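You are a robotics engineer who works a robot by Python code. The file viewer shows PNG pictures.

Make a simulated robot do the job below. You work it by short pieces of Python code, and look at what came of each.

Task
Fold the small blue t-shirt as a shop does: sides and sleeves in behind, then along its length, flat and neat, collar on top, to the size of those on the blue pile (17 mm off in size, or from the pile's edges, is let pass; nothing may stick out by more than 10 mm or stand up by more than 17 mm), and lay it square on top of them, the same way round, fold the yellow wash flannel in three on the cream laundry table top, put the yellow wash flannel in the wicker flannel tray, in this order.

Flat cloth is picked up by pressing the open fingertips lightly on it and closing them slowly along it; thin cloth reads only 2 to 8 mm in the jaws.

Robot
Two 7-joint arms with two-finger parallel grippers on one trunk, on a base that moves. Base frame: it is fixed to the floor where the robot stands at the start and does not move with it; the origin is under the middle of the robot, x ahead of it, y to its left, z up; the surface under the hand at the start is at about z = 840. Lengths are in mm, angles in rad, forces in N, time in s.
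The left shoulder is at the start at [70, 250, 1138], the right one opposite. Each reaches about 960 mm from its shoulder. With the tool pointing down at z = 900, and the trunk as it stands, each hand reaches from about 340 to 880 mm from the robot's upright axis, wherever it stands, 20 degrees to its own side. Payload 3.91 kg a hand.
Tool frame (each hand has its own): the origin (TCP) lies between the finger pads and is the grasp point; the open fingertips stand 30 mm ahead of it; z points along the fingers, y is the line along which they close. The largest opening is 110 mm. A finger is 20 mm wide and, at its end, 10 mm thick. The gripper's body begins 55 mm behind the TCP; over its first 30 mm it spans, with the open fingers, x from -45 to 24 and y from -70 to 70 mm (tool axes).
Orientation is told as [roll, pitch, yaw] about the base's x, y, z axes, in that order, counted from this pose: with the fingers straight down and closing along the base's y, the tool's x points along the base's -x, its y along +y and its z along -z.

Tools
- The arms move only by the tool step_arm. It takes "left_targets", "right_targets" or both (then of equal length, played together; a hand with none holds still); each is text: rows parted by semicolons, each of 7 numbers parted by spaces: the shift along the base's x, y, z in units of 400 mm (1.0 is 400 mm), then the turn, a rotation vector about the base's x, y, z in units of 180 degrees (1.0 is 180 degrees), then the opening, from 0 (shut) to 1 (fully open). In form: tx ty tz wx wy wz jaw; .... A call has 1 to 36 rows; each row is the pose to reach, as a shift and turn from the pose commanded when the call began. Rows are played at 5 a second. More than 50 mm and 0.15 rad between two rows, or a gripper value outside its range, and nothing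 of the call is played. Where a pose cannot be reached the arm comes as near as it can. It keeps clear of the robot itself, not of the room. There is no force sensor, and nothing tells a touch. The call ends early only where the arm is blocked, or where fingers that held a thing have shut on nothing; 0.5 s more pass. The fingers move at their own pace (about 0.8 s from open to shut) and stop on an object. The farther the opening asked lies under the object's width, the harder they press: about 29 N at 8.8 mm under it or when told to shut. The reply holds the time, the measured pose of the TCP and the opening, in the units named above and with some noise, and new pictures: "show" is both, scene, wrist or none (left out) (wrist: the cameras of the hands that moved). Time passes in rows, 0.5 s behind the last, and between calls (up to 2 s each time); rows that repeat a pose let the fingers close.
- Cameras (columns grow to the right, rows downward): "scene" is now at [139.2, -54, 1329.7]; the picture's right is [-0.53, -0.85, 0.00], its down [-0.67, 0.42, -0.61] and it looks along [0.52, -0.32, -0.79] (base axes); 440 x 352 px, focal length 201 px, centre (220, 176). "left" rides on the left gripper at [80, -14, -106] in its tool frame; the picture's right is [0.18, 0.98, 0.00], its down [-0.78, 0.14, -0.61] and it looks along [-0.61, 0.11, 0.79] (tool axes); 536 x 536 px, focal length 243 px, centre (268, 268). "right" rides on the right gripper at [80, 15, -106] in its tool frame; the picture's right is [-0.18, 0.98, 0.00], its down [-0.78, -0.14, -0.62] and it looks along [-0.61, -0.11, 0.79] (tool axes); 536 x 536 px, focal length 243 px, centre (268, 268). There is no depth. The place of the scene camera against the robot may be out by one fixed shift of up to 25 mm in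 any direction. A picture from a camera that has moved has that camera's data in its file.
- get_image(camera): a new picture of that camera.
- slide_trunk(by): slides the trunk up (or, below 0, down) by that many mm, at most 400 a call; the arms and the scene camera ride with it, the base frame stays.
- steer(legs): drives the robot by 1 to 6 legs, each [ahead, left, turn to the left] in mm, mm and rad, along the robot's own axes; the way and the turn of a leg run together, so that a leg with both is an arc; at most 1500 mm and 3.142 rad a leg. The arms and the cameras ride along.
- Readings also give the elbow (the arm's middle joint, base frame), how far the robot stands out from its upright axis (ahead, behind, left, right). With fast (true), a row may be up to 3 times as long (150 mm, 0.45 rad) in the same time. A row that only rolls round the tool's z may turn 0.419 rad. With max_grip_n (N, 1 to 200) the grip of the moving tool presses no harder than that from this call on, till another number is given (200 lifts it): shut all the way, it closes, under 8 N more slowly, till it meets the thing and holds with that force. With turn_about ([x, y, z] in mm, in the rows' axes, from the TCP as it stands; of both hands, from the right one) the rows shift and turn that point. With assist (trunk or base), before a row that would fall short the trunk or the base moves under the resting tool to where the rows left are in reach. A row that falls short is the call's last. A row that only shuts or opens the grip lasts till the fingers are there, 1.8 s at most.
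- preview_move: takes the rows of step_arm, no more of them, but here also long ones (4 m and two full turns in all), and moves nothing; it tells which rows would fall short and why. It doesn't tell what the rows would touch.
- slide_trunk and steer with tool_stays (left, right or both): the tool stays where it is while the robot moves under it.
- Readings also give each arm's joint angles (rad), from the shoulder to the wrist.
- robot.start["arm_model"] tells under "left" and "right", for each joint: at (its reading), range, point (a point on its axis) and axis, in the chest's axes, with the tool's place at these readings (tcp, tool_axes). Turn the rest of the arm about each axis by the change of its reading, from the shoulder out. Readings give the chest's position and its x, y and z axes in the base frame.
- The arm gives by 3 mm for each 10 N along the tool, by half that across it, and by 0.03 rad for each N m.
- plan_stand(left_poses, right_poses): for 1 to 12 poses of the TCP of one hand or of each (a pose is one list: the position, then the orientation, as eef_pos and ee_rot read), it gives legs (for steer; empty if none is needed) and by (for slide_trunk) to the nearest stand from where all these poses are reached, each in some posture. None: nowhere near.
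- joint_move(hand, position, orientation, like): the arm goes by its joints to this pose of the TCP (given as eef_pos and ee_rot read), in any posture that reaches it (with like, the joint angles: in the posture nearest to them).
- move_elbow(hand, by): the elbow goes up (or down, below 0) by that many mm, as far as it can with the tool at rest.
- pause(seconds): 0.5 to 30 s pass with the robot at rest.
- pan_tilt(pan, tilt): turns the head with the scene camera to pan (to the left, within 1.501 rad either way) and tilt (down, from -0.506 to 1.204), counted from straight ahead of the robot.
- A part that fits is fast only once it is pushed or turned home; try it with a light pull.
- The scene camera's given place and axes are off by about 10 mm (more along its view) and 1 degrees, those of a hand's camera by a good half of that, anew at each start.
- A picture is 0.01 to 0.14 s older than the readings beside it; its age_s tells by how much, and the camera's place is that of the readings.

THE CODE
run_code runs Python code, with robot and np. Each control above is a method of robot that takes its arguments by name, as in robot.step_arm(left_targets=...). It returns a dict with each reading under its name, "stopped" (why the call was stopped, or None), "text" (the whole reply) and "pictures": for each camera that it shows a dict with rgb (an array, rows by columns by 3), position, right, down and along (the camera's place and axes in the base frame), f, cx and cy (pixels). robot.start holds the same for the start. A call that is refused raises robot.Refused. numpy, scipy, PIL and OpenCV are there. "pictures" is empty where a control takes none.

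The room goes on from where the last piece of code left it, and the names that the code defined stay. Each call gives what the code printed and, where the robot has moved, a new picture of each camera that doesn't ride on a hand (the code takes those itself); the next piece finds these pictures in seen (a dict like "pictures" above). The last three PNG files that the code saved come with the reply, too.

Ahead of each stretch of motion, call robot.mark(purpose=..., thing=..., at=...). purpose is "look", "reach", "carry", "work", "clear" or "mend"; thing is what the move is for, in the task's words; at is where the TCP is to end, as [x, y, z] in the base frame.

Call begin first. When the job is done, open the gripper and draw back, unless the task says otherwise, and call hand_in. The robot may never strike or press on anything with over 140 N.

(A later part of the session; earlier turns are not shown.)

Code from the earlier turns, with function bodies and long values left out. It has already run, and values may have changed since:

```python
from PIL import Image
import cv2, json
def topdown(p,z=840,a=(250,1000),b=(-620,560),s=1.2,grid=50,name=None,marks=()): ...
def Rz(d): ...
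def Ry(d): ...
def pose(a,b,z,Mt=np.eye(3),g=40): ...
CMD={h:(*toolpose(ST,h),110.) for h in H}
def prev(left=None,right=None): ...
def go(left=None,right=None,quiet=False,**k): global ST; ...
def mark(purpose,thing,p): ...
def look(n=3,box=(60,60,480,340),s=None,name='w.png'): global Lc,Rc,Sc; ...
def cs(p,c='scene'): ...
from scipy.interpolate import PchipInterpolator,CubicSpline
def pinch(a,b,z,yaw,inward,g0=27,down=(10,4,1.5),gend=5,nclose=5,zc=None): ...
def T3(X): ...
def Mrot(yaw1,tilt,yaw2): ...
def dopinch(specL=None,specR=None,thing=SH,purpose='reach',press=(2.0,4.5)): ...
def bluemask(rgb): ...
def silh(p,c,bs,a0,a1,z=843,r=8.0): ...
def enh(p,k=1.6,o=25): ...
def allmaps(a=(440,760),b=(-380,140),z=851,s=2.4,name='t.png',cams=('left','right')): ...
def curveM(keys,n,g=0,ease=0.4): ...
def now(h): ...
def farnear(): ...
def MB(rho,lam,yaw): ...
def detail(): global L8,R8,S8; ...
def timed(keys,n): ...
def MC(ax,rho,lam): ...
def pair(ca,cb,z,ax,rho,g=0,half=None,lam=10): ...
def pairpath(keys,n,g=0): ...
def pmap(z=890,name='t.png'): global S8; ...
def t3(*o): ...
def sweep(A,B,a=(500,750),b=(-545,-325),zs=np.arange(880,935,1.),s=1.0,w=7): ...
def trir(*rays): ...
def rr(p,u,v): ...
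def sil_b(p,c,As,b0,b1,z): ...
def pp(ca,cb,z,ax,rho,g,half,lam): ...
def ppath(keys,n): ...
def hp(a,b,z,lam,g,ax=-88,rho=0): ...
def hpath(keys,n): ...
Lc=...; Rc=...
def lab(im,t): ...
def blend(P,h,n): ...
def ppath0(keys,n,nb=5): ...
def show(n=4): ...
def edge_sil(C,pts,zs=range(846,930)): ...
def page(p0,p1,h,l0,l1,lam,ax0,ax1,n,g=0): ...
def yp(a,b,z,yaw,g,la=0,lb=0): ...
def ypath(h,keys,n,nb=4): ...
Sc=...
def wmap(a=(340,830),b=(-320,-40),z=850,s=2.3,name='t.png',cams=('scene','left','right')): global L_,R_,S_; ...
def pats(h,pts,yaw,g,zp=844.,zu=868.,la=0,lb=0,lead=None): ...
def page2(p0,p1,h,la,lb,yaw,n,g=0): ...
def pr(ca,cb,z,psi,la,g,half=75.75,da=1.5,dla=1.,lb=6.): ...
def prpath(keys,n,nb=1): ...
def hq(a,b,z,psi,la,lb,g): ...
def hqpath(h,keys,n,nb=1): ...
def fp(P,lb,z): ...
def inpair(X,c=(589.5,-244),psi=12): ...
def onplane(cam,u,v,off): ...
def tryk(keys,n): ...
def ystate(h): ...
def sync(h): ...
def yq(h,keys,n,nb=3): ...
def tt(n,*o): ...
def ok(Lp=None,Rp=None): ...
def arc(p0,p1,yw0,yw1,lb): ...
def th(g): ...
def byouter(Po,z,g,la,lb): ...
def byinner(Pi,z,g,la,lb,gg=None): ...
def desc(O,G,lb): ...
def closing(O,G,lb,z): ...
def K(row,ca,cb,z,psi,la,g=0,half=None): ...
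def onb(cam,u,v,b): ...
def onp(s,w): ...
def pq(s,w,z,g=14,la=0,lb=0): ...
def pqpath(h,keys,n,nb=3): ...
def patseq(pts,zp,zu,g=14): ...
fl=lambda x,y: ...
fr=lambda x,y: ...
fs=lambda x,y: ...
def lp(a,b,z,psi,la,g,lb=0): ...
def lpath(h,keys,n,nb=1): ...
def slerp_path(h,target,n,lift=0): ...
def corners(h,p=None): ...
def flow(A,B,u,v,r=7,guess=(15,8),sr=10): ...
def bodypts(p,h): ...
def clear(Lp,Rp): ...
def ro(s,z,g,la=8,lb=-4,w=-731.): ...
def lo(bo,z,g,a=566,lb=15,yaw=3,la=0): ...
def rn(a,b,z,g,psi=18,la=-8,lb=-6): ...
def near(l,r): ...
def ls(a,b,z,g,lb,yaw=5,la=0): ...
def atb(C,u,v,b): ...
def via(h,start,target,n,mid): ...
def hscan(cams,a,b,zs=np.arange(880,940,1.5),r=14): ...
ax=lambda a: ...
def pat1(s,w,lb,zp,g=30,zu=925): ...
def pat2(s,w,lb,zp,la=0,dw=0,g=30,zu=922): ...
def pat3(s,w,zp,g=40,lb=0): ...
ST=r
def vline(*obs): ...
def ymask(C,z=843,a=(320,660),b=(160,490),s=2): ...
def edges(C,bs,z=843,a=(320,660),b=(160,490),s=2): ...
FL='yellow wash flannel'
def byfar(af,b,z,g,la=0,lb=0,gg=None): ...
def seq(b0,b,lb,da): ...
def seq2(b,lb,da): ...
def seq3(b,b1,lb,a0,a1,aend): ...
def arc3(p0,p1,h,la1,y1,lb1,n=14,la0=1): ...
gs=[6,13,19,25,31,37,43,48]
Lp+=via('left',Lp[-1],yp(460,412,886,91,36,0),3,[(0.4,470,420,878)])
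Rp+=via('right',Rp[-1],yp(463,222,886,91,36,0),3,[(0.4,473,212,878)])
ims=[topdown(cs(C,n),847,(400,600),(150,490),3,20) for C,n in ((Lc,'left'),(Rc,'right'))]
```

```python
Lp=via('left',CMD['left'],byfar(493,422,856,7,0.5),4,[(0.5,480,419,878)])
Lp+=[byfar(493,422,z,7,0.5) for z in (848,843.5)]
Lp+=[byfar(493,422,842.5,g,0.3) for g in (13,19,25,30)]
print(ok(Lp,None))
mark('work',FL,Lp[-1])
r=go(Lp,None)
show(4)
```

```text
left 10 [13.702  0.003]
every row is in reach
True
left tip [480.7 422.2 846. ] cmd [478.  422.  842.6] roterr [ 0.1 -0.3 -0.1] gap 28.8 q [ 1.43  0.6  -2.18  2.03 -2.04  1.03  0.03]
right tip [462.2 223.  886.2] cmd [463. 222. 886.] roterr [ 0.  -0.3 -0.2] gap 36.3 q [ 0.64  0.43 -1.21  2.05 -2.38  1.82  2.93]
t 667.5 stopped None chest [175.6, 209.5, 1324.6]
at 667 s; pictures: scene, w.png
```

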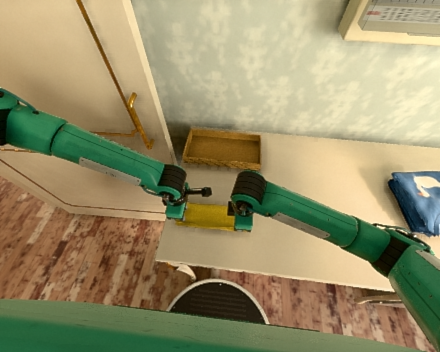

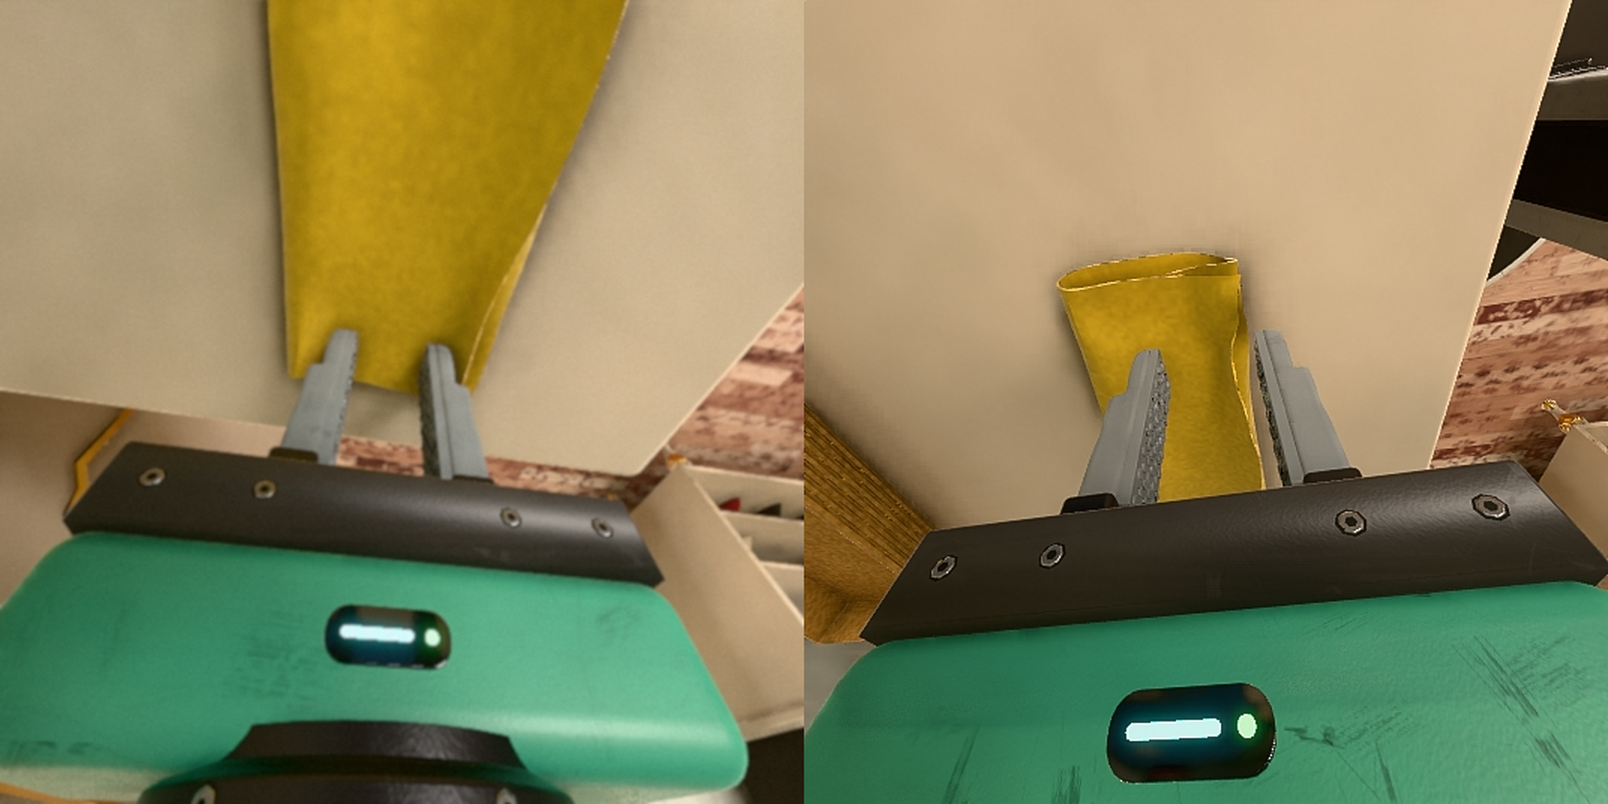

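```python
look(6)
ims=[topdown(cs(C,n),847,(400,600),(150,490),3,20) for C,n in ((Lc,'left'),(Rc,'right'))]
Image.fromarray(np.vstack(ims)).save('td.png')
a=cv2.resize(Lc['rgb'][150:290,180:360],None,fx=7,fy=7,interpolation=cv2.INTER_CUBIC)
Image.fromarray(a).save('l.png')
```

```text
at 667 s; pictures: w.png, td.png, l.png
```

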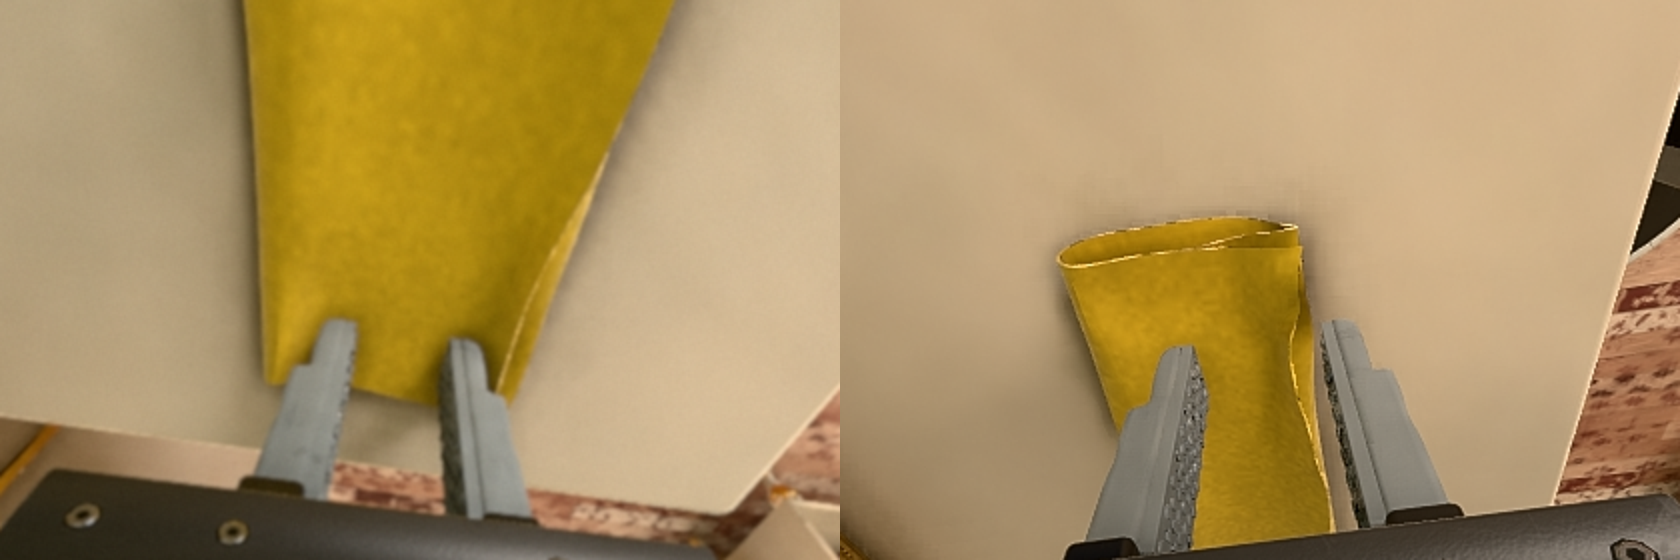

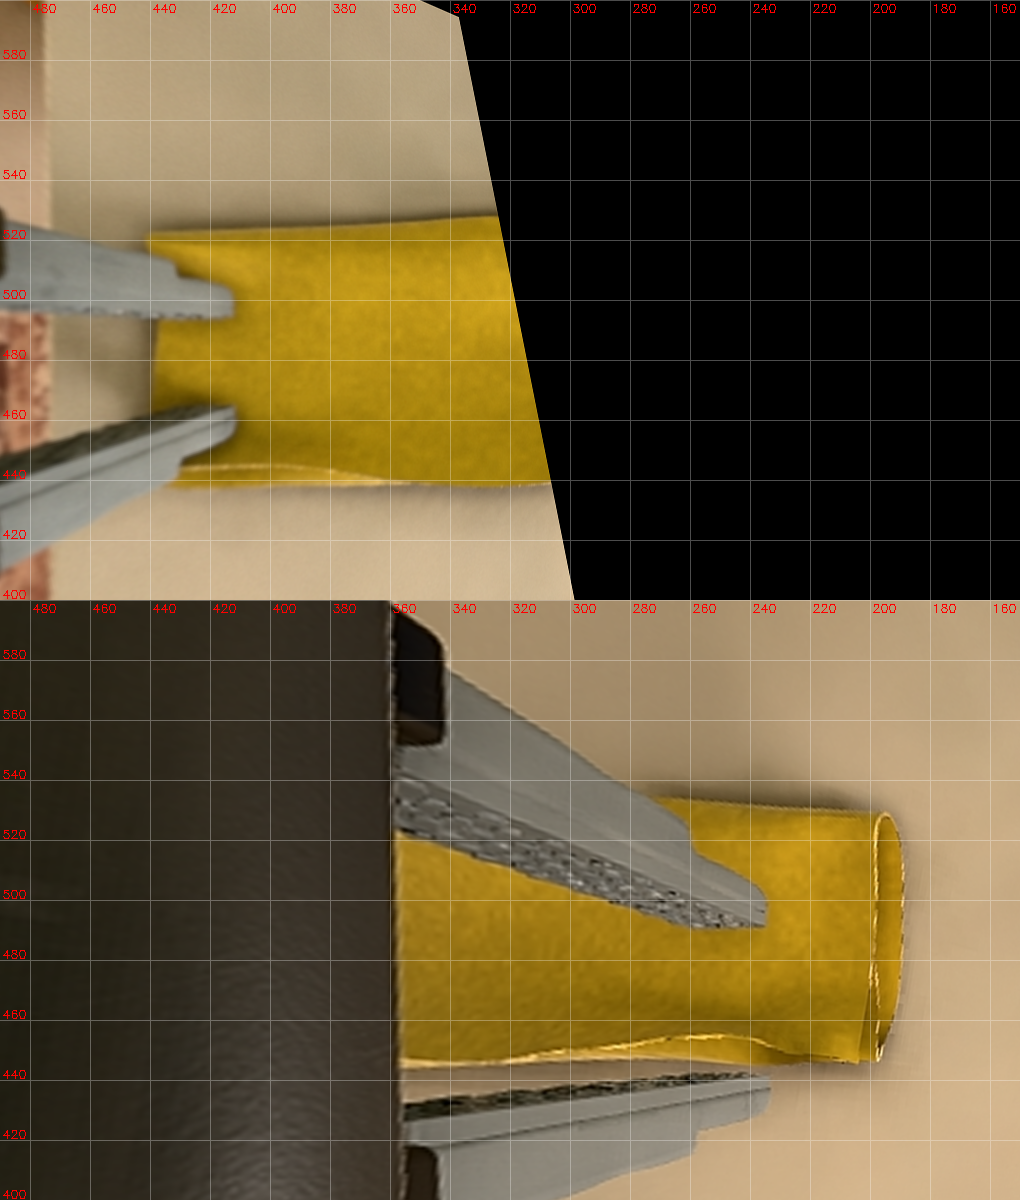

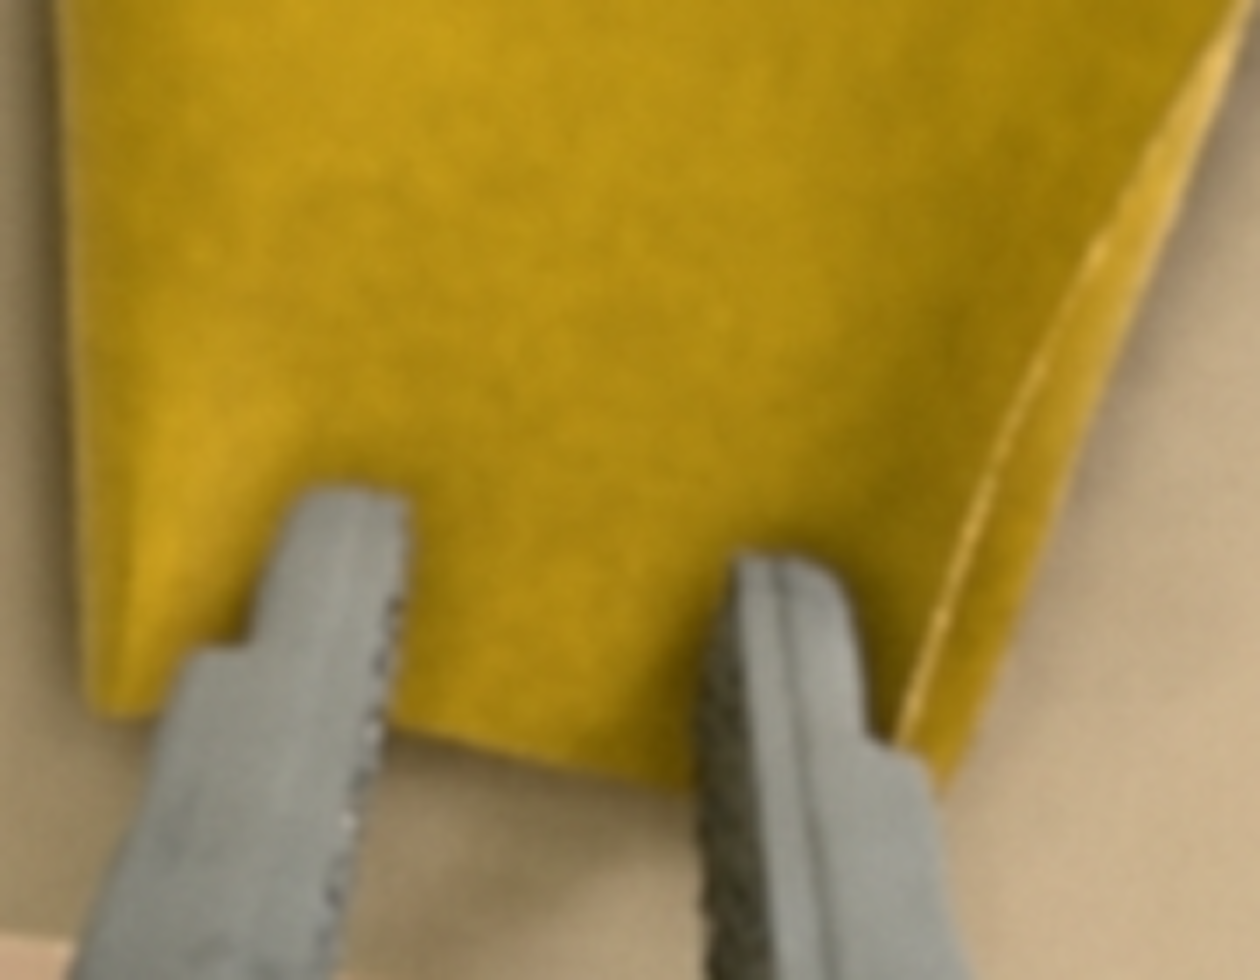

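```python
Lp=[byfar(493,422,842.3,g,la) for g,la in ((30,1.5),(35,1.8),(40,1.8))]
Lp+=[byfar(493,422,842.5,40,-0.5)]
print(ok(Lp,None))
mark('work',FL,Lp[-1])
r=go(Lp,None)
look(6)
a=cv2.resize(Lc['rgb'][150:290,180:360],None,fx=7,fy=7,interpolation=cv2.INTER_CUBIC)
Image.fromarray(a).save('l.png')
```

```text
left 4 [2.5  0.04]
every row is in reach
True
left tip [474.9 422.3 846.1] cmd [473.  422.  842.3] roterr [ 0.1 -0.2  0.3] gap 39.4 q [ 1.42  0.61 -2.18  2.05 -2.07  1.04  0.06]
right tip [462.1 223.1 886.5] cmd [463. 222. 886.] roterr [ 0.  -0.3 -0.2] gap 36.3 q [ 0.64  0.43 -1.21  2.05 -2.38  1.82  2.93]
t 668.8 stopped None chest [175.3, 209.8, 1324.7]
at 669 s; pictures: scene, w.png, l.png
```

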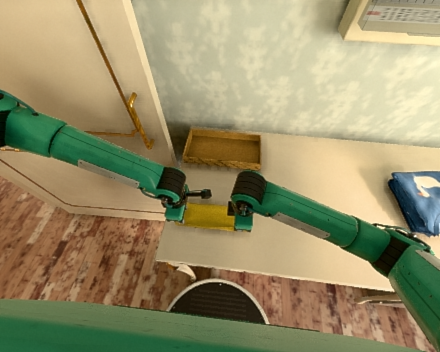

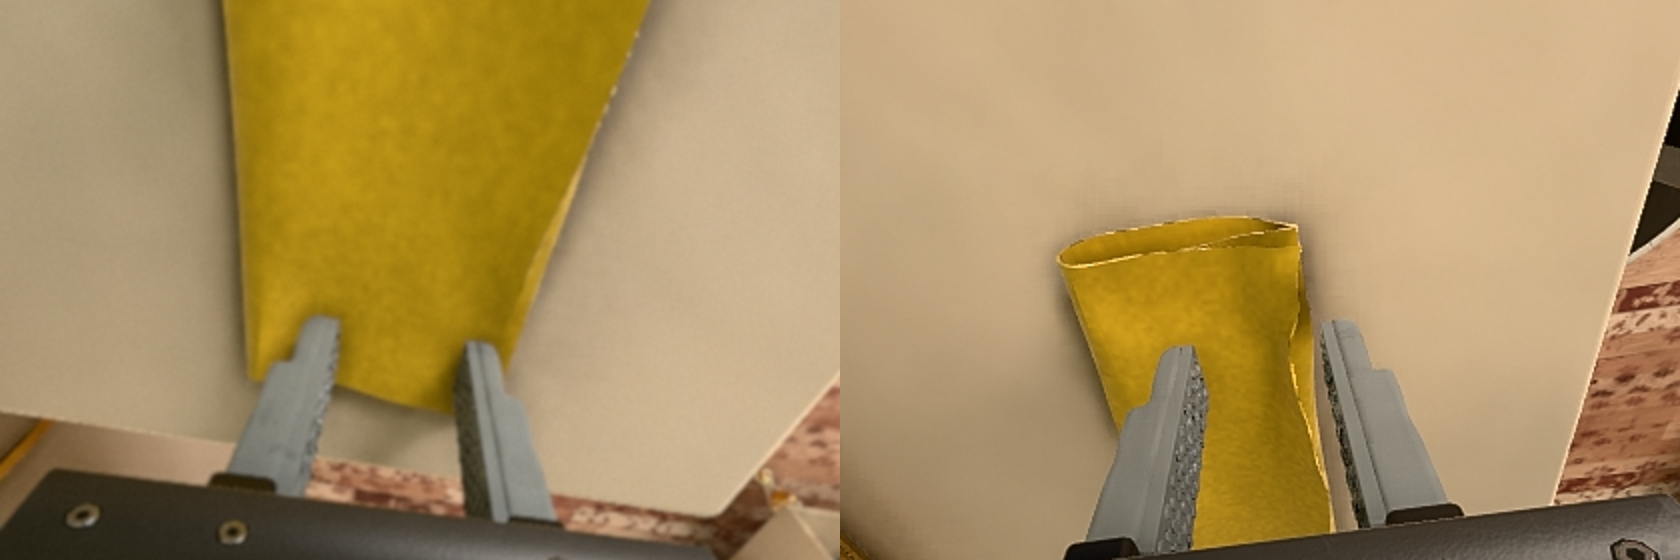

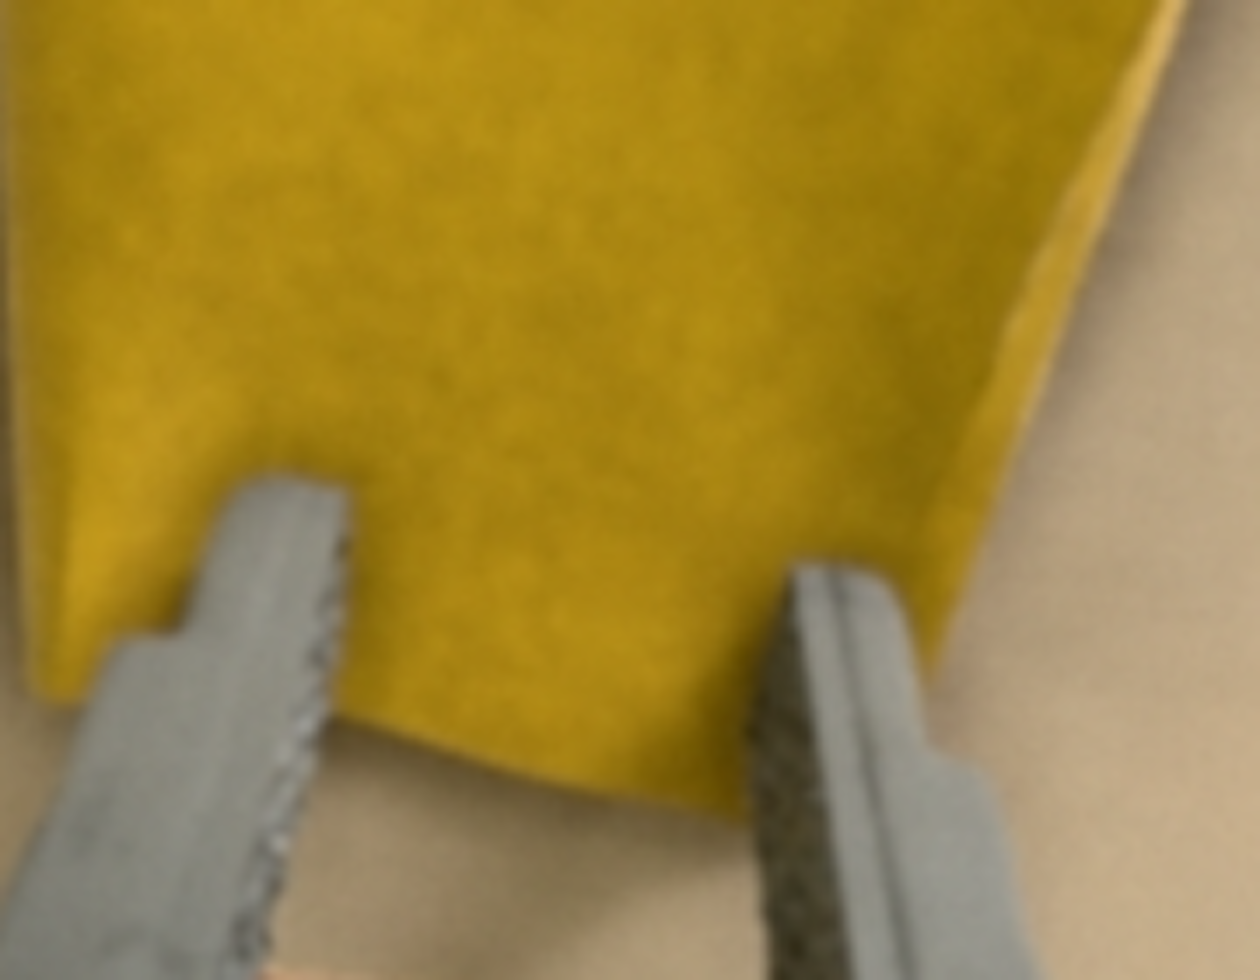

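```python
Lp=[byfar(493,422,z,40,-0.5) for z in (849,860)]
Lp+=via('left',Lp[-1],yp(450,412,888,91,34,-2),3,[(0.4,467,419,878)])
print(ok(Lp,None),clear(Lp,[CMD['right']]*len(Lp)))
mark('clear',FL,Lp[-1])
r=go(Lp,None)
show(6)
ims=[topdown(cs(C,n),847,(400,600),(150,490),3,20) for C,n in ((Lc,'left'),(Rc,'right'))]
Image.fromarray(np.vstack(ims)).save('td.png')
for C,n in ((Lc,'left'),(Rc,'right')): print(n,T3(cs(C,n)['position']))
a=cv2.resize(Sc['rgb'][180:250,150:280],None,fx=9,fy=9,interpolation=cv2.INTER_CUBIC)
Image.fromarray(a).save('s.png')
```

```text
left 5 [17.115  0.01 ]
every row is in reach
True [55, 57, 53, 49, 46]
left tip [450.1 413.1 888.3] cmd [450. 412. 888.] roterr [ 0.3 -0.1  0.2] gap 35.9 q [ 1.48  0.61 -2.16  2.19 -2.09  1.12  0.17]
right tip [462.3 223.2 886.4] cmd [463. 222. 886.] roterr [ 0.  -0.3 -0.2] gap 36.3 q [ 0.64  0.43 -1.21  2.05 -2.38  1.82  2.93]
t 670.2 stopped None chest [175.8, 209.7, 1325.1]
left [ 455.3  328.  1024.4]
right [ 452.3  147.2 1012.3]
at 670 s; pictures: scene, w.png, td.png, s.png
```

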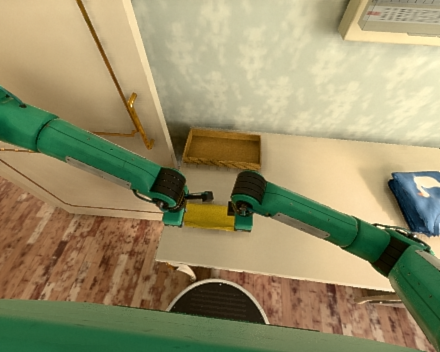

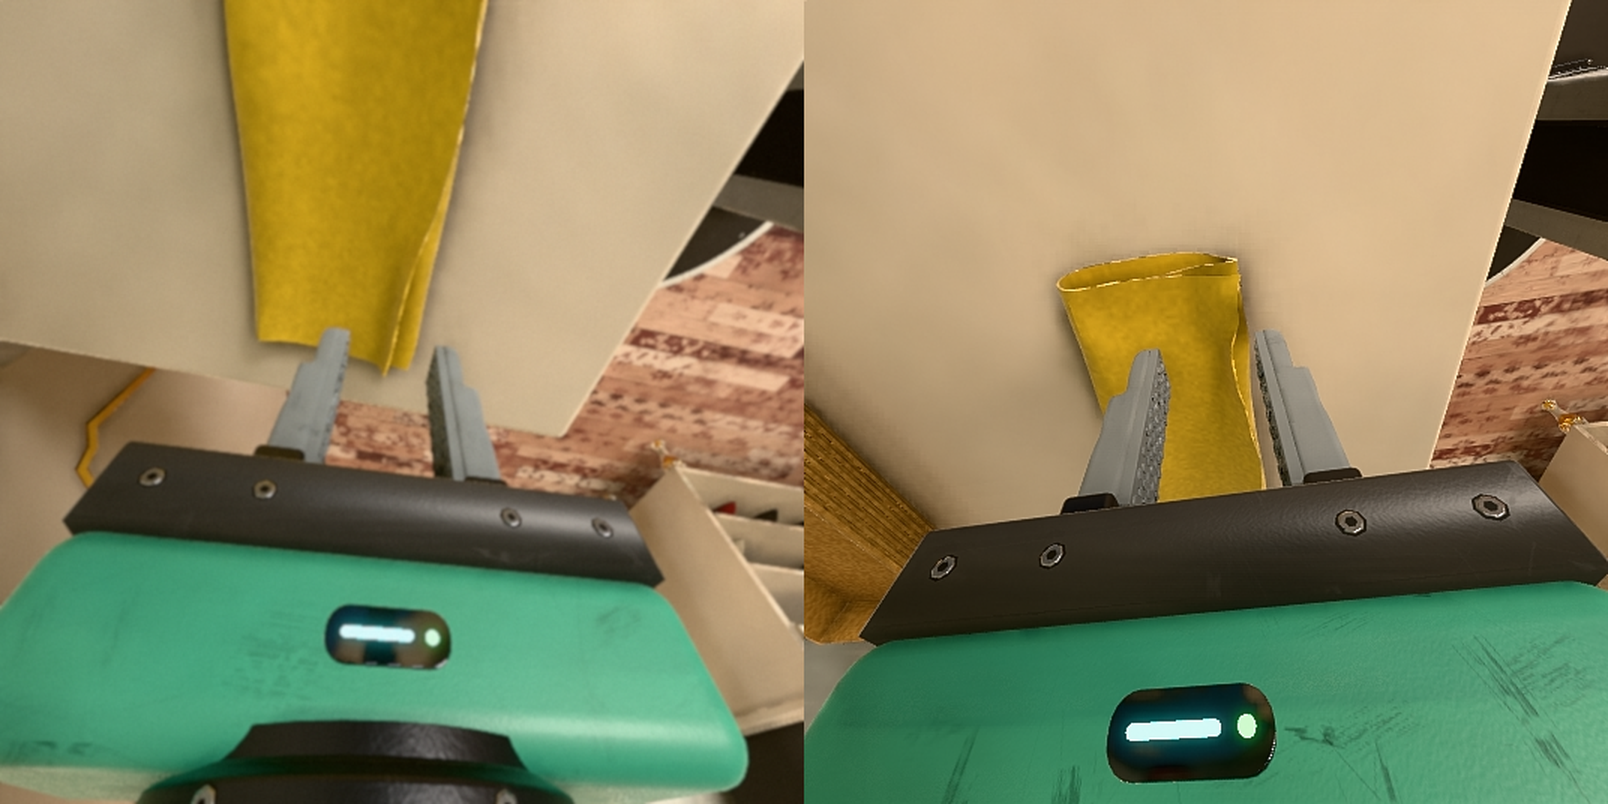

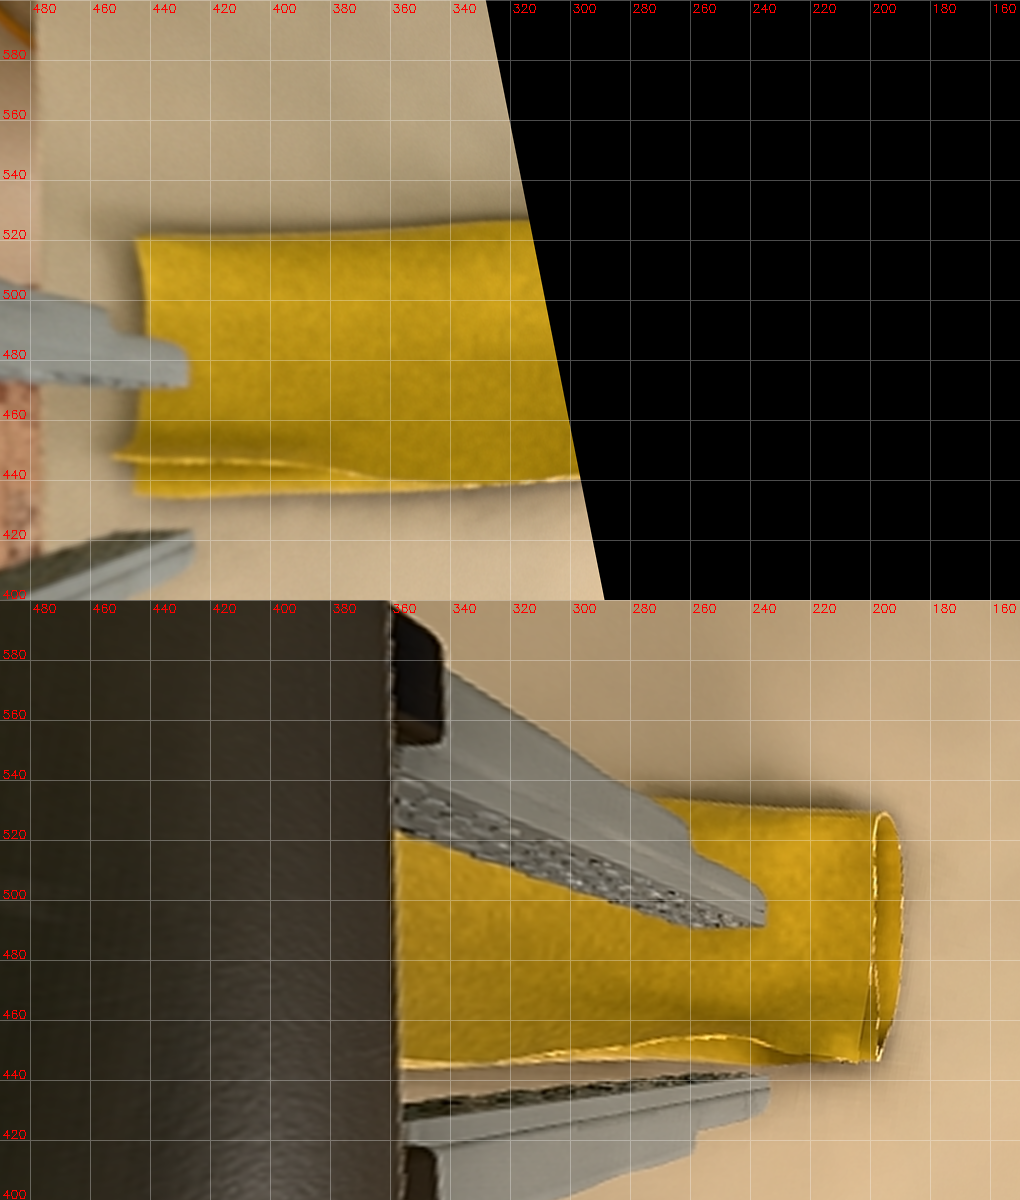

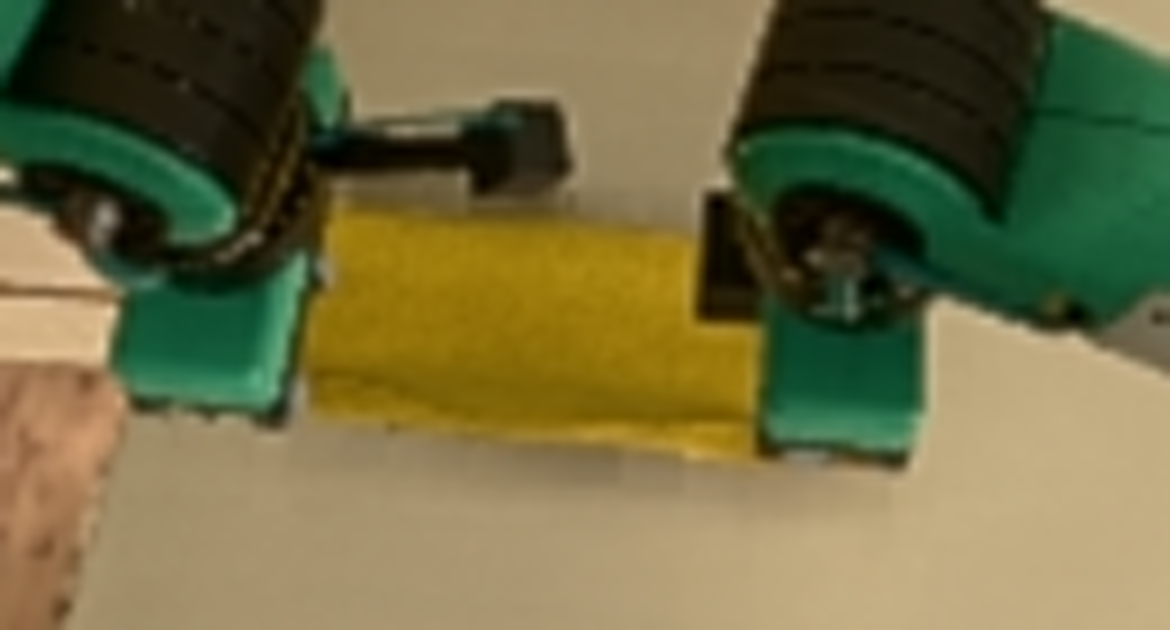

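```python
bl,br=416,238
for la in (-10,-20,-30,-40):
    Lp=[yp(445,bl,843,91,0,-3.5),yp(480,bl,940,91,0,-5),yp(640,bl,985,91,0,-8),yp(790,bl,975,91,0,-10),yp(810,bl,915,91,0,-10),yp(790,bl,880,91,0,la*0.7),yp(762,bl,850,91,0,la)]
    Rp=[yp(453,br,843,91,0,-3.5),yp(486,br,940,91,0,-5),yp(643,br,985,91,0,-8),yp(790,br,975,91,0,-10),yp(810,br,915,91,0,-10),yp(790,br,880,91,0,la*0.7),yp(762,br,850,91,0,la)]
    r=prev(Lp,Rp);print(la,clear(Lp,Rp))
print(ST['text'][:1500])
```

```text
left 7 [164.658   0.052]
right 7 [161.773   0.061]
every row is in reach
-10 [33, 33, 33, 33, 33, 33, 33]
left 7 [164.658   0.105]
right 7 [161.773   0.105]
every row is in reach
-20 [33, 33, 33, 33, 33, 33, 33]
left 7 [164.658   0.192]
right 7 [161.773   0.192]
every row is in reach
-30 [33, 33, 33, 33, 33, 33, 33]
left 7 [164.658   0.314]
right 7 [161.773   0.314]
every row is in reach
-40 [33, 33, 33, 33, 33, 33, 33]
t: 670.2
left_eef_pos: [580.5, 187.5, 918.3]
left_ee_rot: [-0.037, -0.005, 1.161]
left_finger_gap: 35.9
left_joint angles: [1.475, 0.614, -2.162, 2.192, -2.093, 1.122, 0.166]
left_elbow: [728.1, 478.0, 1281.9]
right_eef_pos: [513.1, 9.7, 916.4]
right_ee_rot: [-0.005, 0.0, 1.154]
right_finger_gap: 36.3
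right_joint angles: [0.641, 0.431, -1.211, 2.049, -2.377, 1.815, 2.93]
right_elbow: [285.1, -274.0, 1031.9]
left joints allow a turn about the tool's z of: [3.316, -3.665]
trunk travel left (down, up): [-760.0, 180.0]
robot x, y, heading: [171.3, 210.8, -0.407]
stands out: [490.0, 290.0, 550.0, 470.0]
chest position: [175.8, 209.7, 1325.1]
chest axes: [[0.917, -0.3988, -0.0033], [0.3988, 0.9171, -0.0003], [0.0031, -0.001, 1.0]]
head pan, tilt: [0.099, 0.979]
at 670 s; pictures: scene
```

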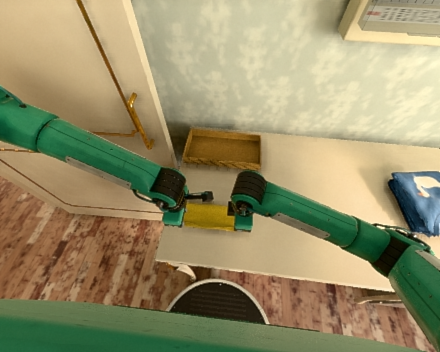

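```python
print(T3(np.array(ST['left_elbow'])))
robot.pause(seconds=1.5)
Mp=Ry(-3.5)@Rz(91)
sL=dict(a=445,b=416,z=842,yaw=Mp,inward=1,g0=28,down=(10,3),nclose=6)
sR=dict(a=453,b=238,z=843,yaw=Mp,inward=1,g0=28,down=(10,3),nclose=6)
fl=pinch(**sL);fr=pinch(**sR)
Lp=via('left',CMD['left'],pose(445,416,866,Mp,28),2,[(0.5,446.5,415,880)])+fl[:3]
Rp=via('right',CMD['right'],pose(453,238,867,Mp,28),2,[(0.5,456,233,880)])+fr[:3]
good=ok(Lp,Rp);print(good,clear(Lp,Rp))
if good:
    mark('reach',FL,Rp[-1])
    r=go(Lp,Rp)
    look(4)
    ims=[topdown(cs(C,n),847,(400,600),(150,490),3,20) for C,n in ((Lc,'left'),(Rc,'right'))]
    Image.fromarray(np.vstack(ims)).save('td.png')
```

```text
[ 461.7  738.5 1281.9]
left 5 [14.184  0.013]
right 5 [14.827  0.031]
every row is in reach
True [37, 33, 33, 33, 33]
left tip [445.4 417.  844.4] cmd [445. 416. 842.] roterr [ 0.4 -0.2  0.3] gap 28.1 q [ 1.39  0.6  -2.2   2.14 -2.22  1.09  0.21]
right tip [452.2 239.3 845.2] cmd [453. 238. 843.] roterr [-0.  -0.4  0.1] gap 28.3 q [ 0.59  0.41 -1.29  2.   -2.52  1.73  2.94]
t 673.0 stopped None chest [174.8, 210.3, 1324.9]
at 673 s; pictures: scene, w.png, td.png
```

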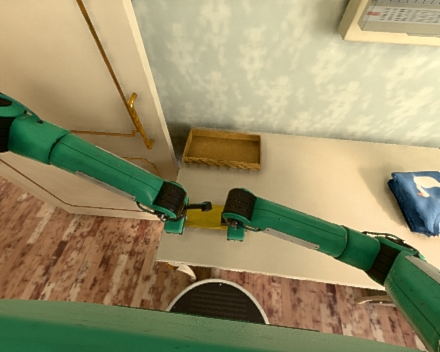

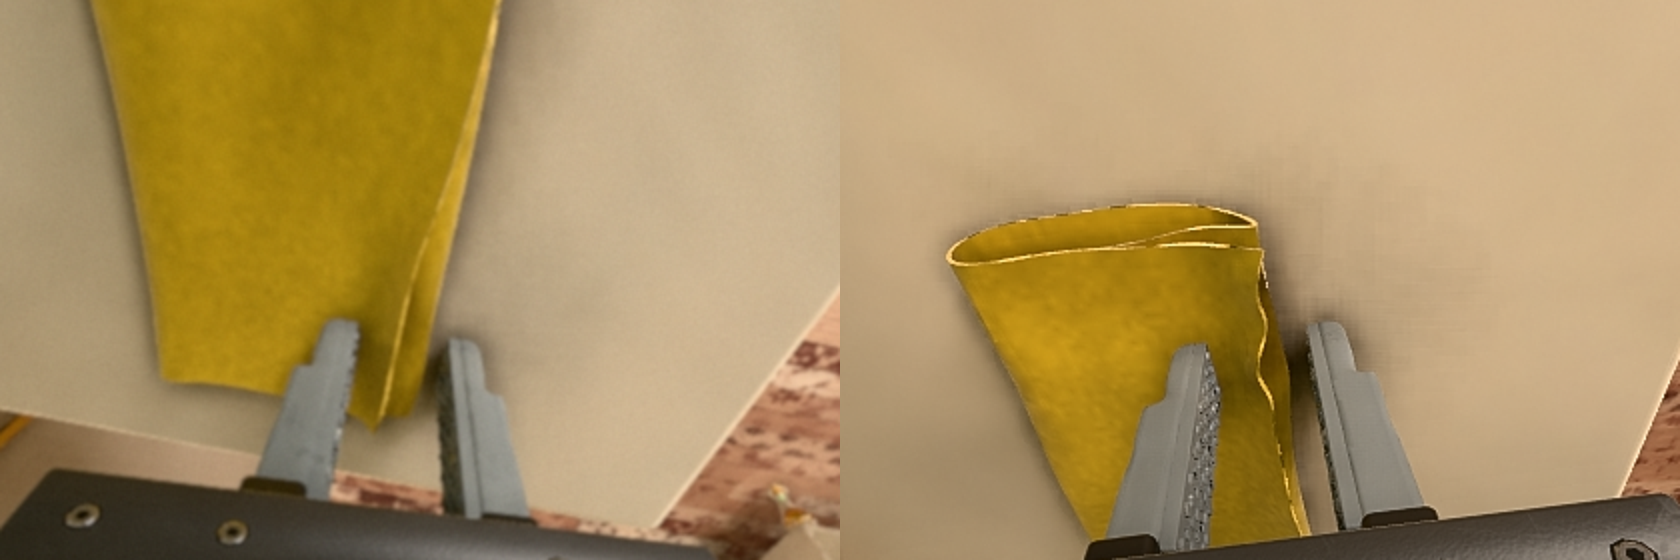

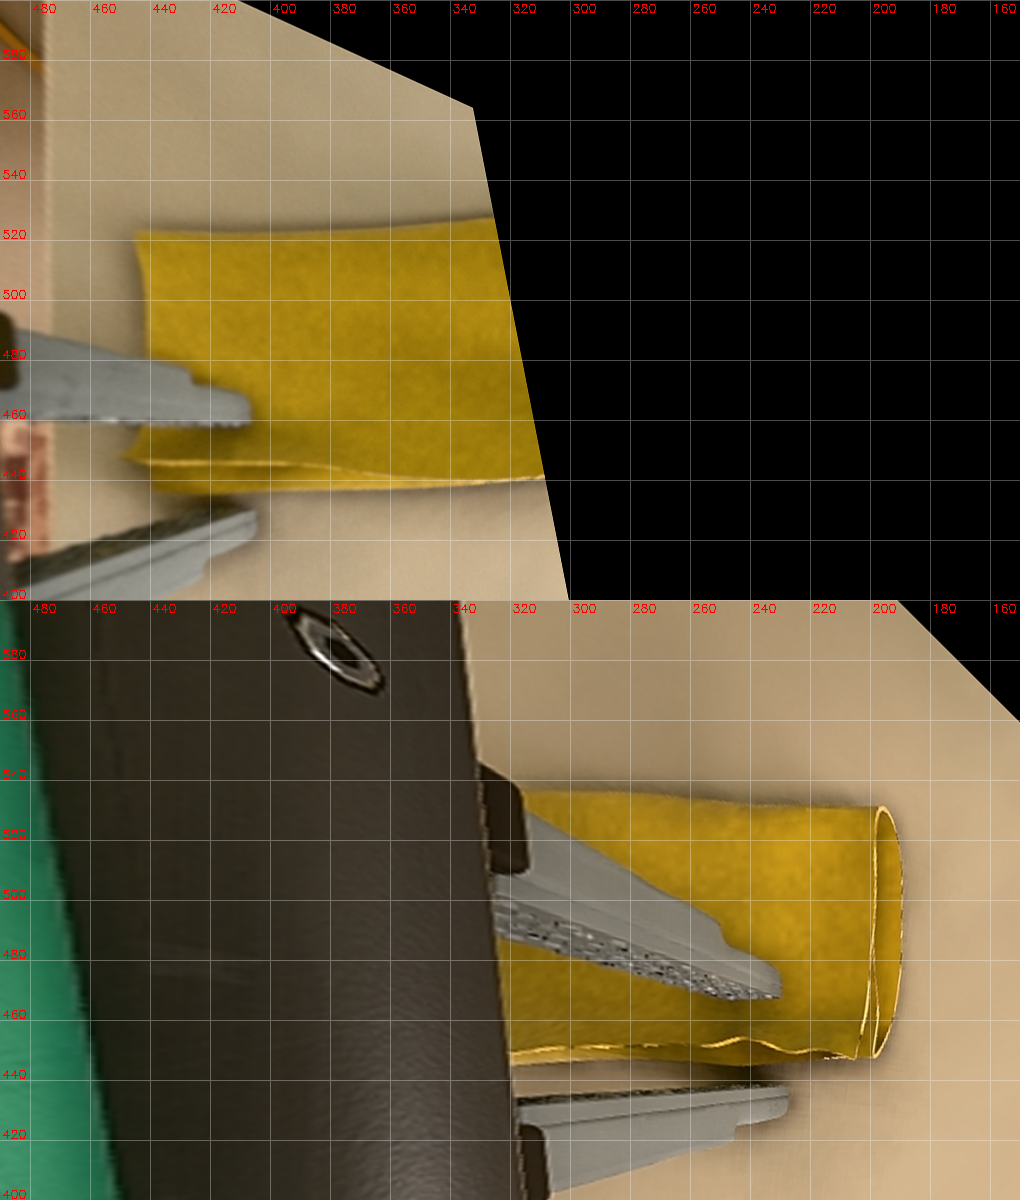

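```python
sL['z']=841.3;sR['z']=842.2
fl=pinch(**sL);fr=pinch(**sR)
Lp,Rp=fl[3:],fr[3:]
mark('reach',FL,Rp[-1])
r=go(Lp,Rp)
look(4)
a=cv2.resize(Lc['rgb'][140:290,170:340],None,fx=5,fy=5,interpolation=cv2.INTER_CUBIC)
b=cv2.resize(Rc['rgb'][140:290,170:340],None,fx=5,fy=5,interpolation=cv2.INTER_CUBIC)
Image.fromarray(np.hstack([a,b])).save('z.png')
```

```text
left tip [455.8 416.6 845.2] cmd [456.5 416.2 841.3] roterr [0.2 0.  0.2] gap 7.0 q [ 1.4   0.6  -2.2   2.11 -2.2   1.08  0.18]
right tip [463.1 240.2 845.6] cmd [464.5 238.2 842.2] roterr [ 0.2 -0.3 -0. ] gap 5.4 q [ 0.6   0.4  -1.28  1.98 -2.51  1.72  2.92]
t 679.4 stopped None chest [174.2, 210.6, 1324.5]
at 679 s; pictures: scene, w.png, z.png
```

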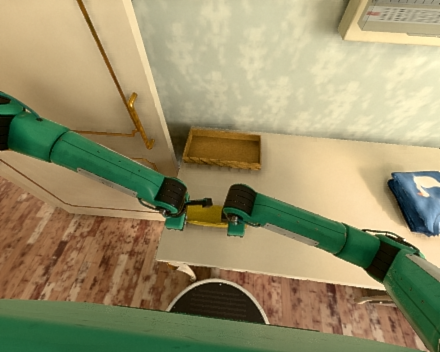

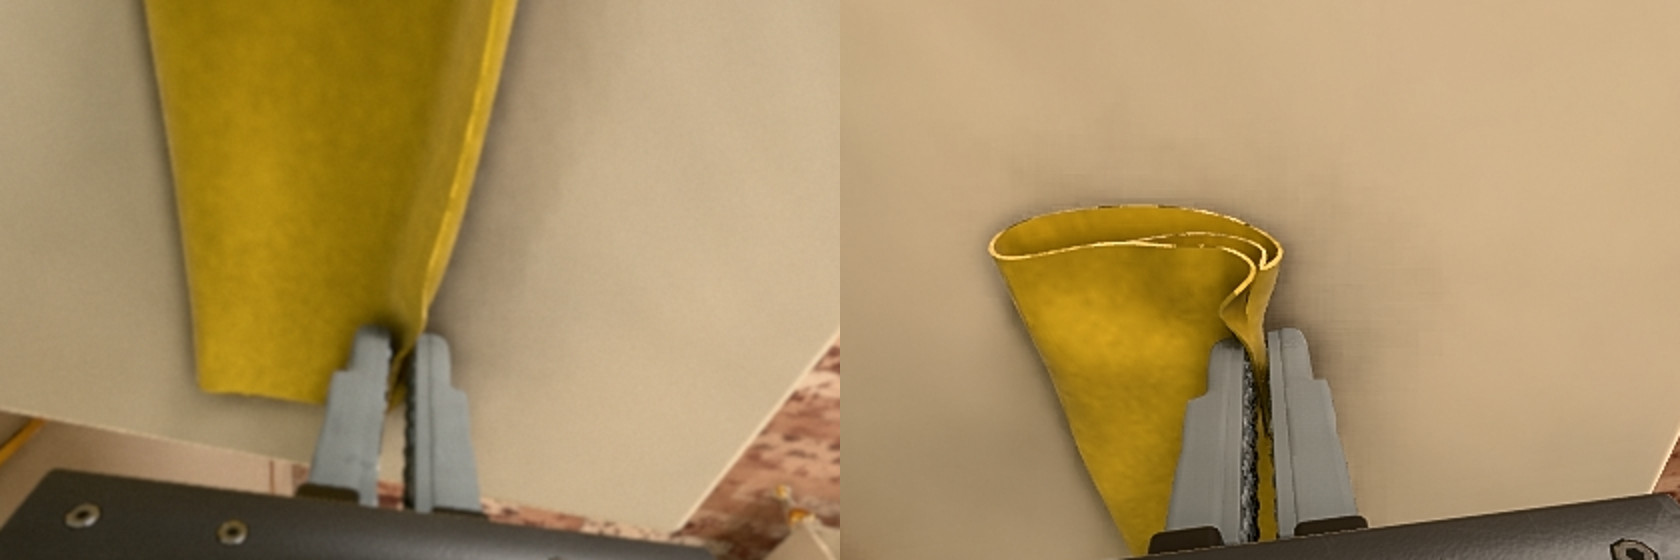

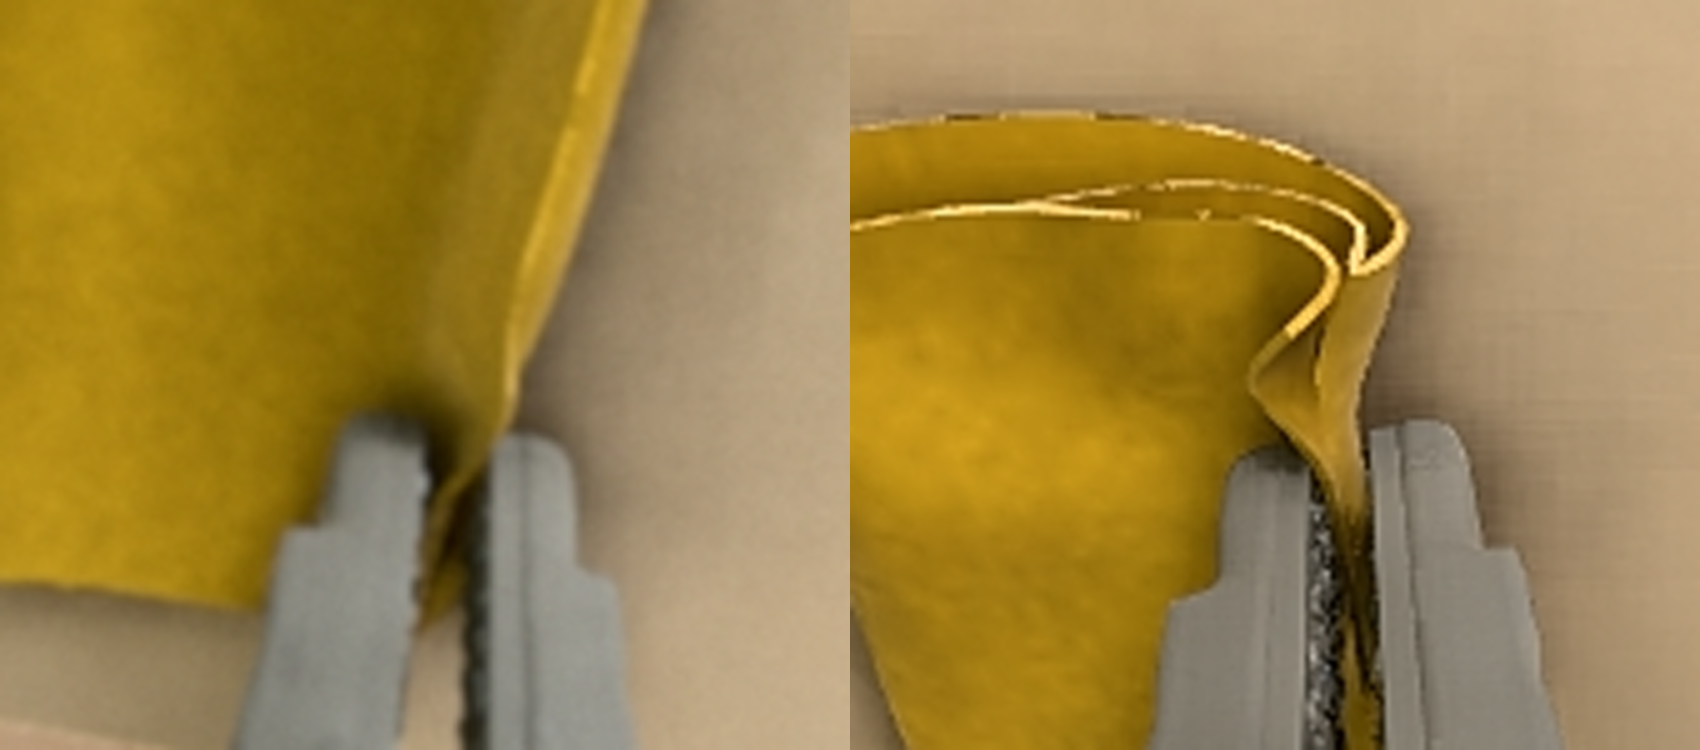

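```python
def track(keys,n,b0,b1,da0,da1=0):
    "keys: rows of (u,a,z,la); returns poses for one hand"
    K=np.array(keys,float);f=PchipInterpolator(K[:,0],K[:,1:],axis=0);out=[]
    for u in np.arange(1,n+1)/n:
        a,z,la=f(u);s=u*u*(3-2*u)
        out.append(yp(a+da0+(da1-da0)*s,b0+(b1-b0)*s,z,91,0,la))
    return out
keys=[(0,460.5,841.8,-3.5),(1/12,461,848,-3.5),(2/12,464,862,-3.5),(4/12,483,903,-4),(6/12,520,945,-6),(9/12,600,976,-9),(1,660,982,-10)]
Lp=track(keys,12,416.2,414,-4);Rp=track(keys,12,238.2,236,4)
good=ok(Lp,Rp);print(good,clear(Lp,Rp))
if good:
    mark('carry',FL,yp(762,236,850,91,0,-30))
    r=go(Lp,Rp)
    print(T3(np.array(r['left_elbow'])))
    show(4)
    Image.fromarray(Sc['rgb']).resize((1320,1056),Image.LANCZOS).save('sc.png')
```

```text
left 12 [30.565  0.02 ]
right 12 [29.694  0.02 ]
every row is in reach
True [33, 33, 33, 33, 33, 33, 33, 33, 33, 33, 33, 33]
left tip [659.9 415.4 981.6] cmd [660. 414. 982.] roterr [0.2 0.2 0.2] gap 2.5 q [ 1.66  0.57 -2.02  1.8  -1.77  1.11 -0.28]
right tip [660.  237.5 983.6] cmd [660. 236. 982.] roterr [ 0.1 -0.2  0. ] gap 2.7 q [ 0.94  0.32 -1.08  1.71 -2.32  1.79  2.68]
t 683.0 stopped None chest [177.0, 209.4, 1324.3]
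[ 474.6  722.4 1348.2]
at 683 s; pictures: scene, w.png, sc.png
```

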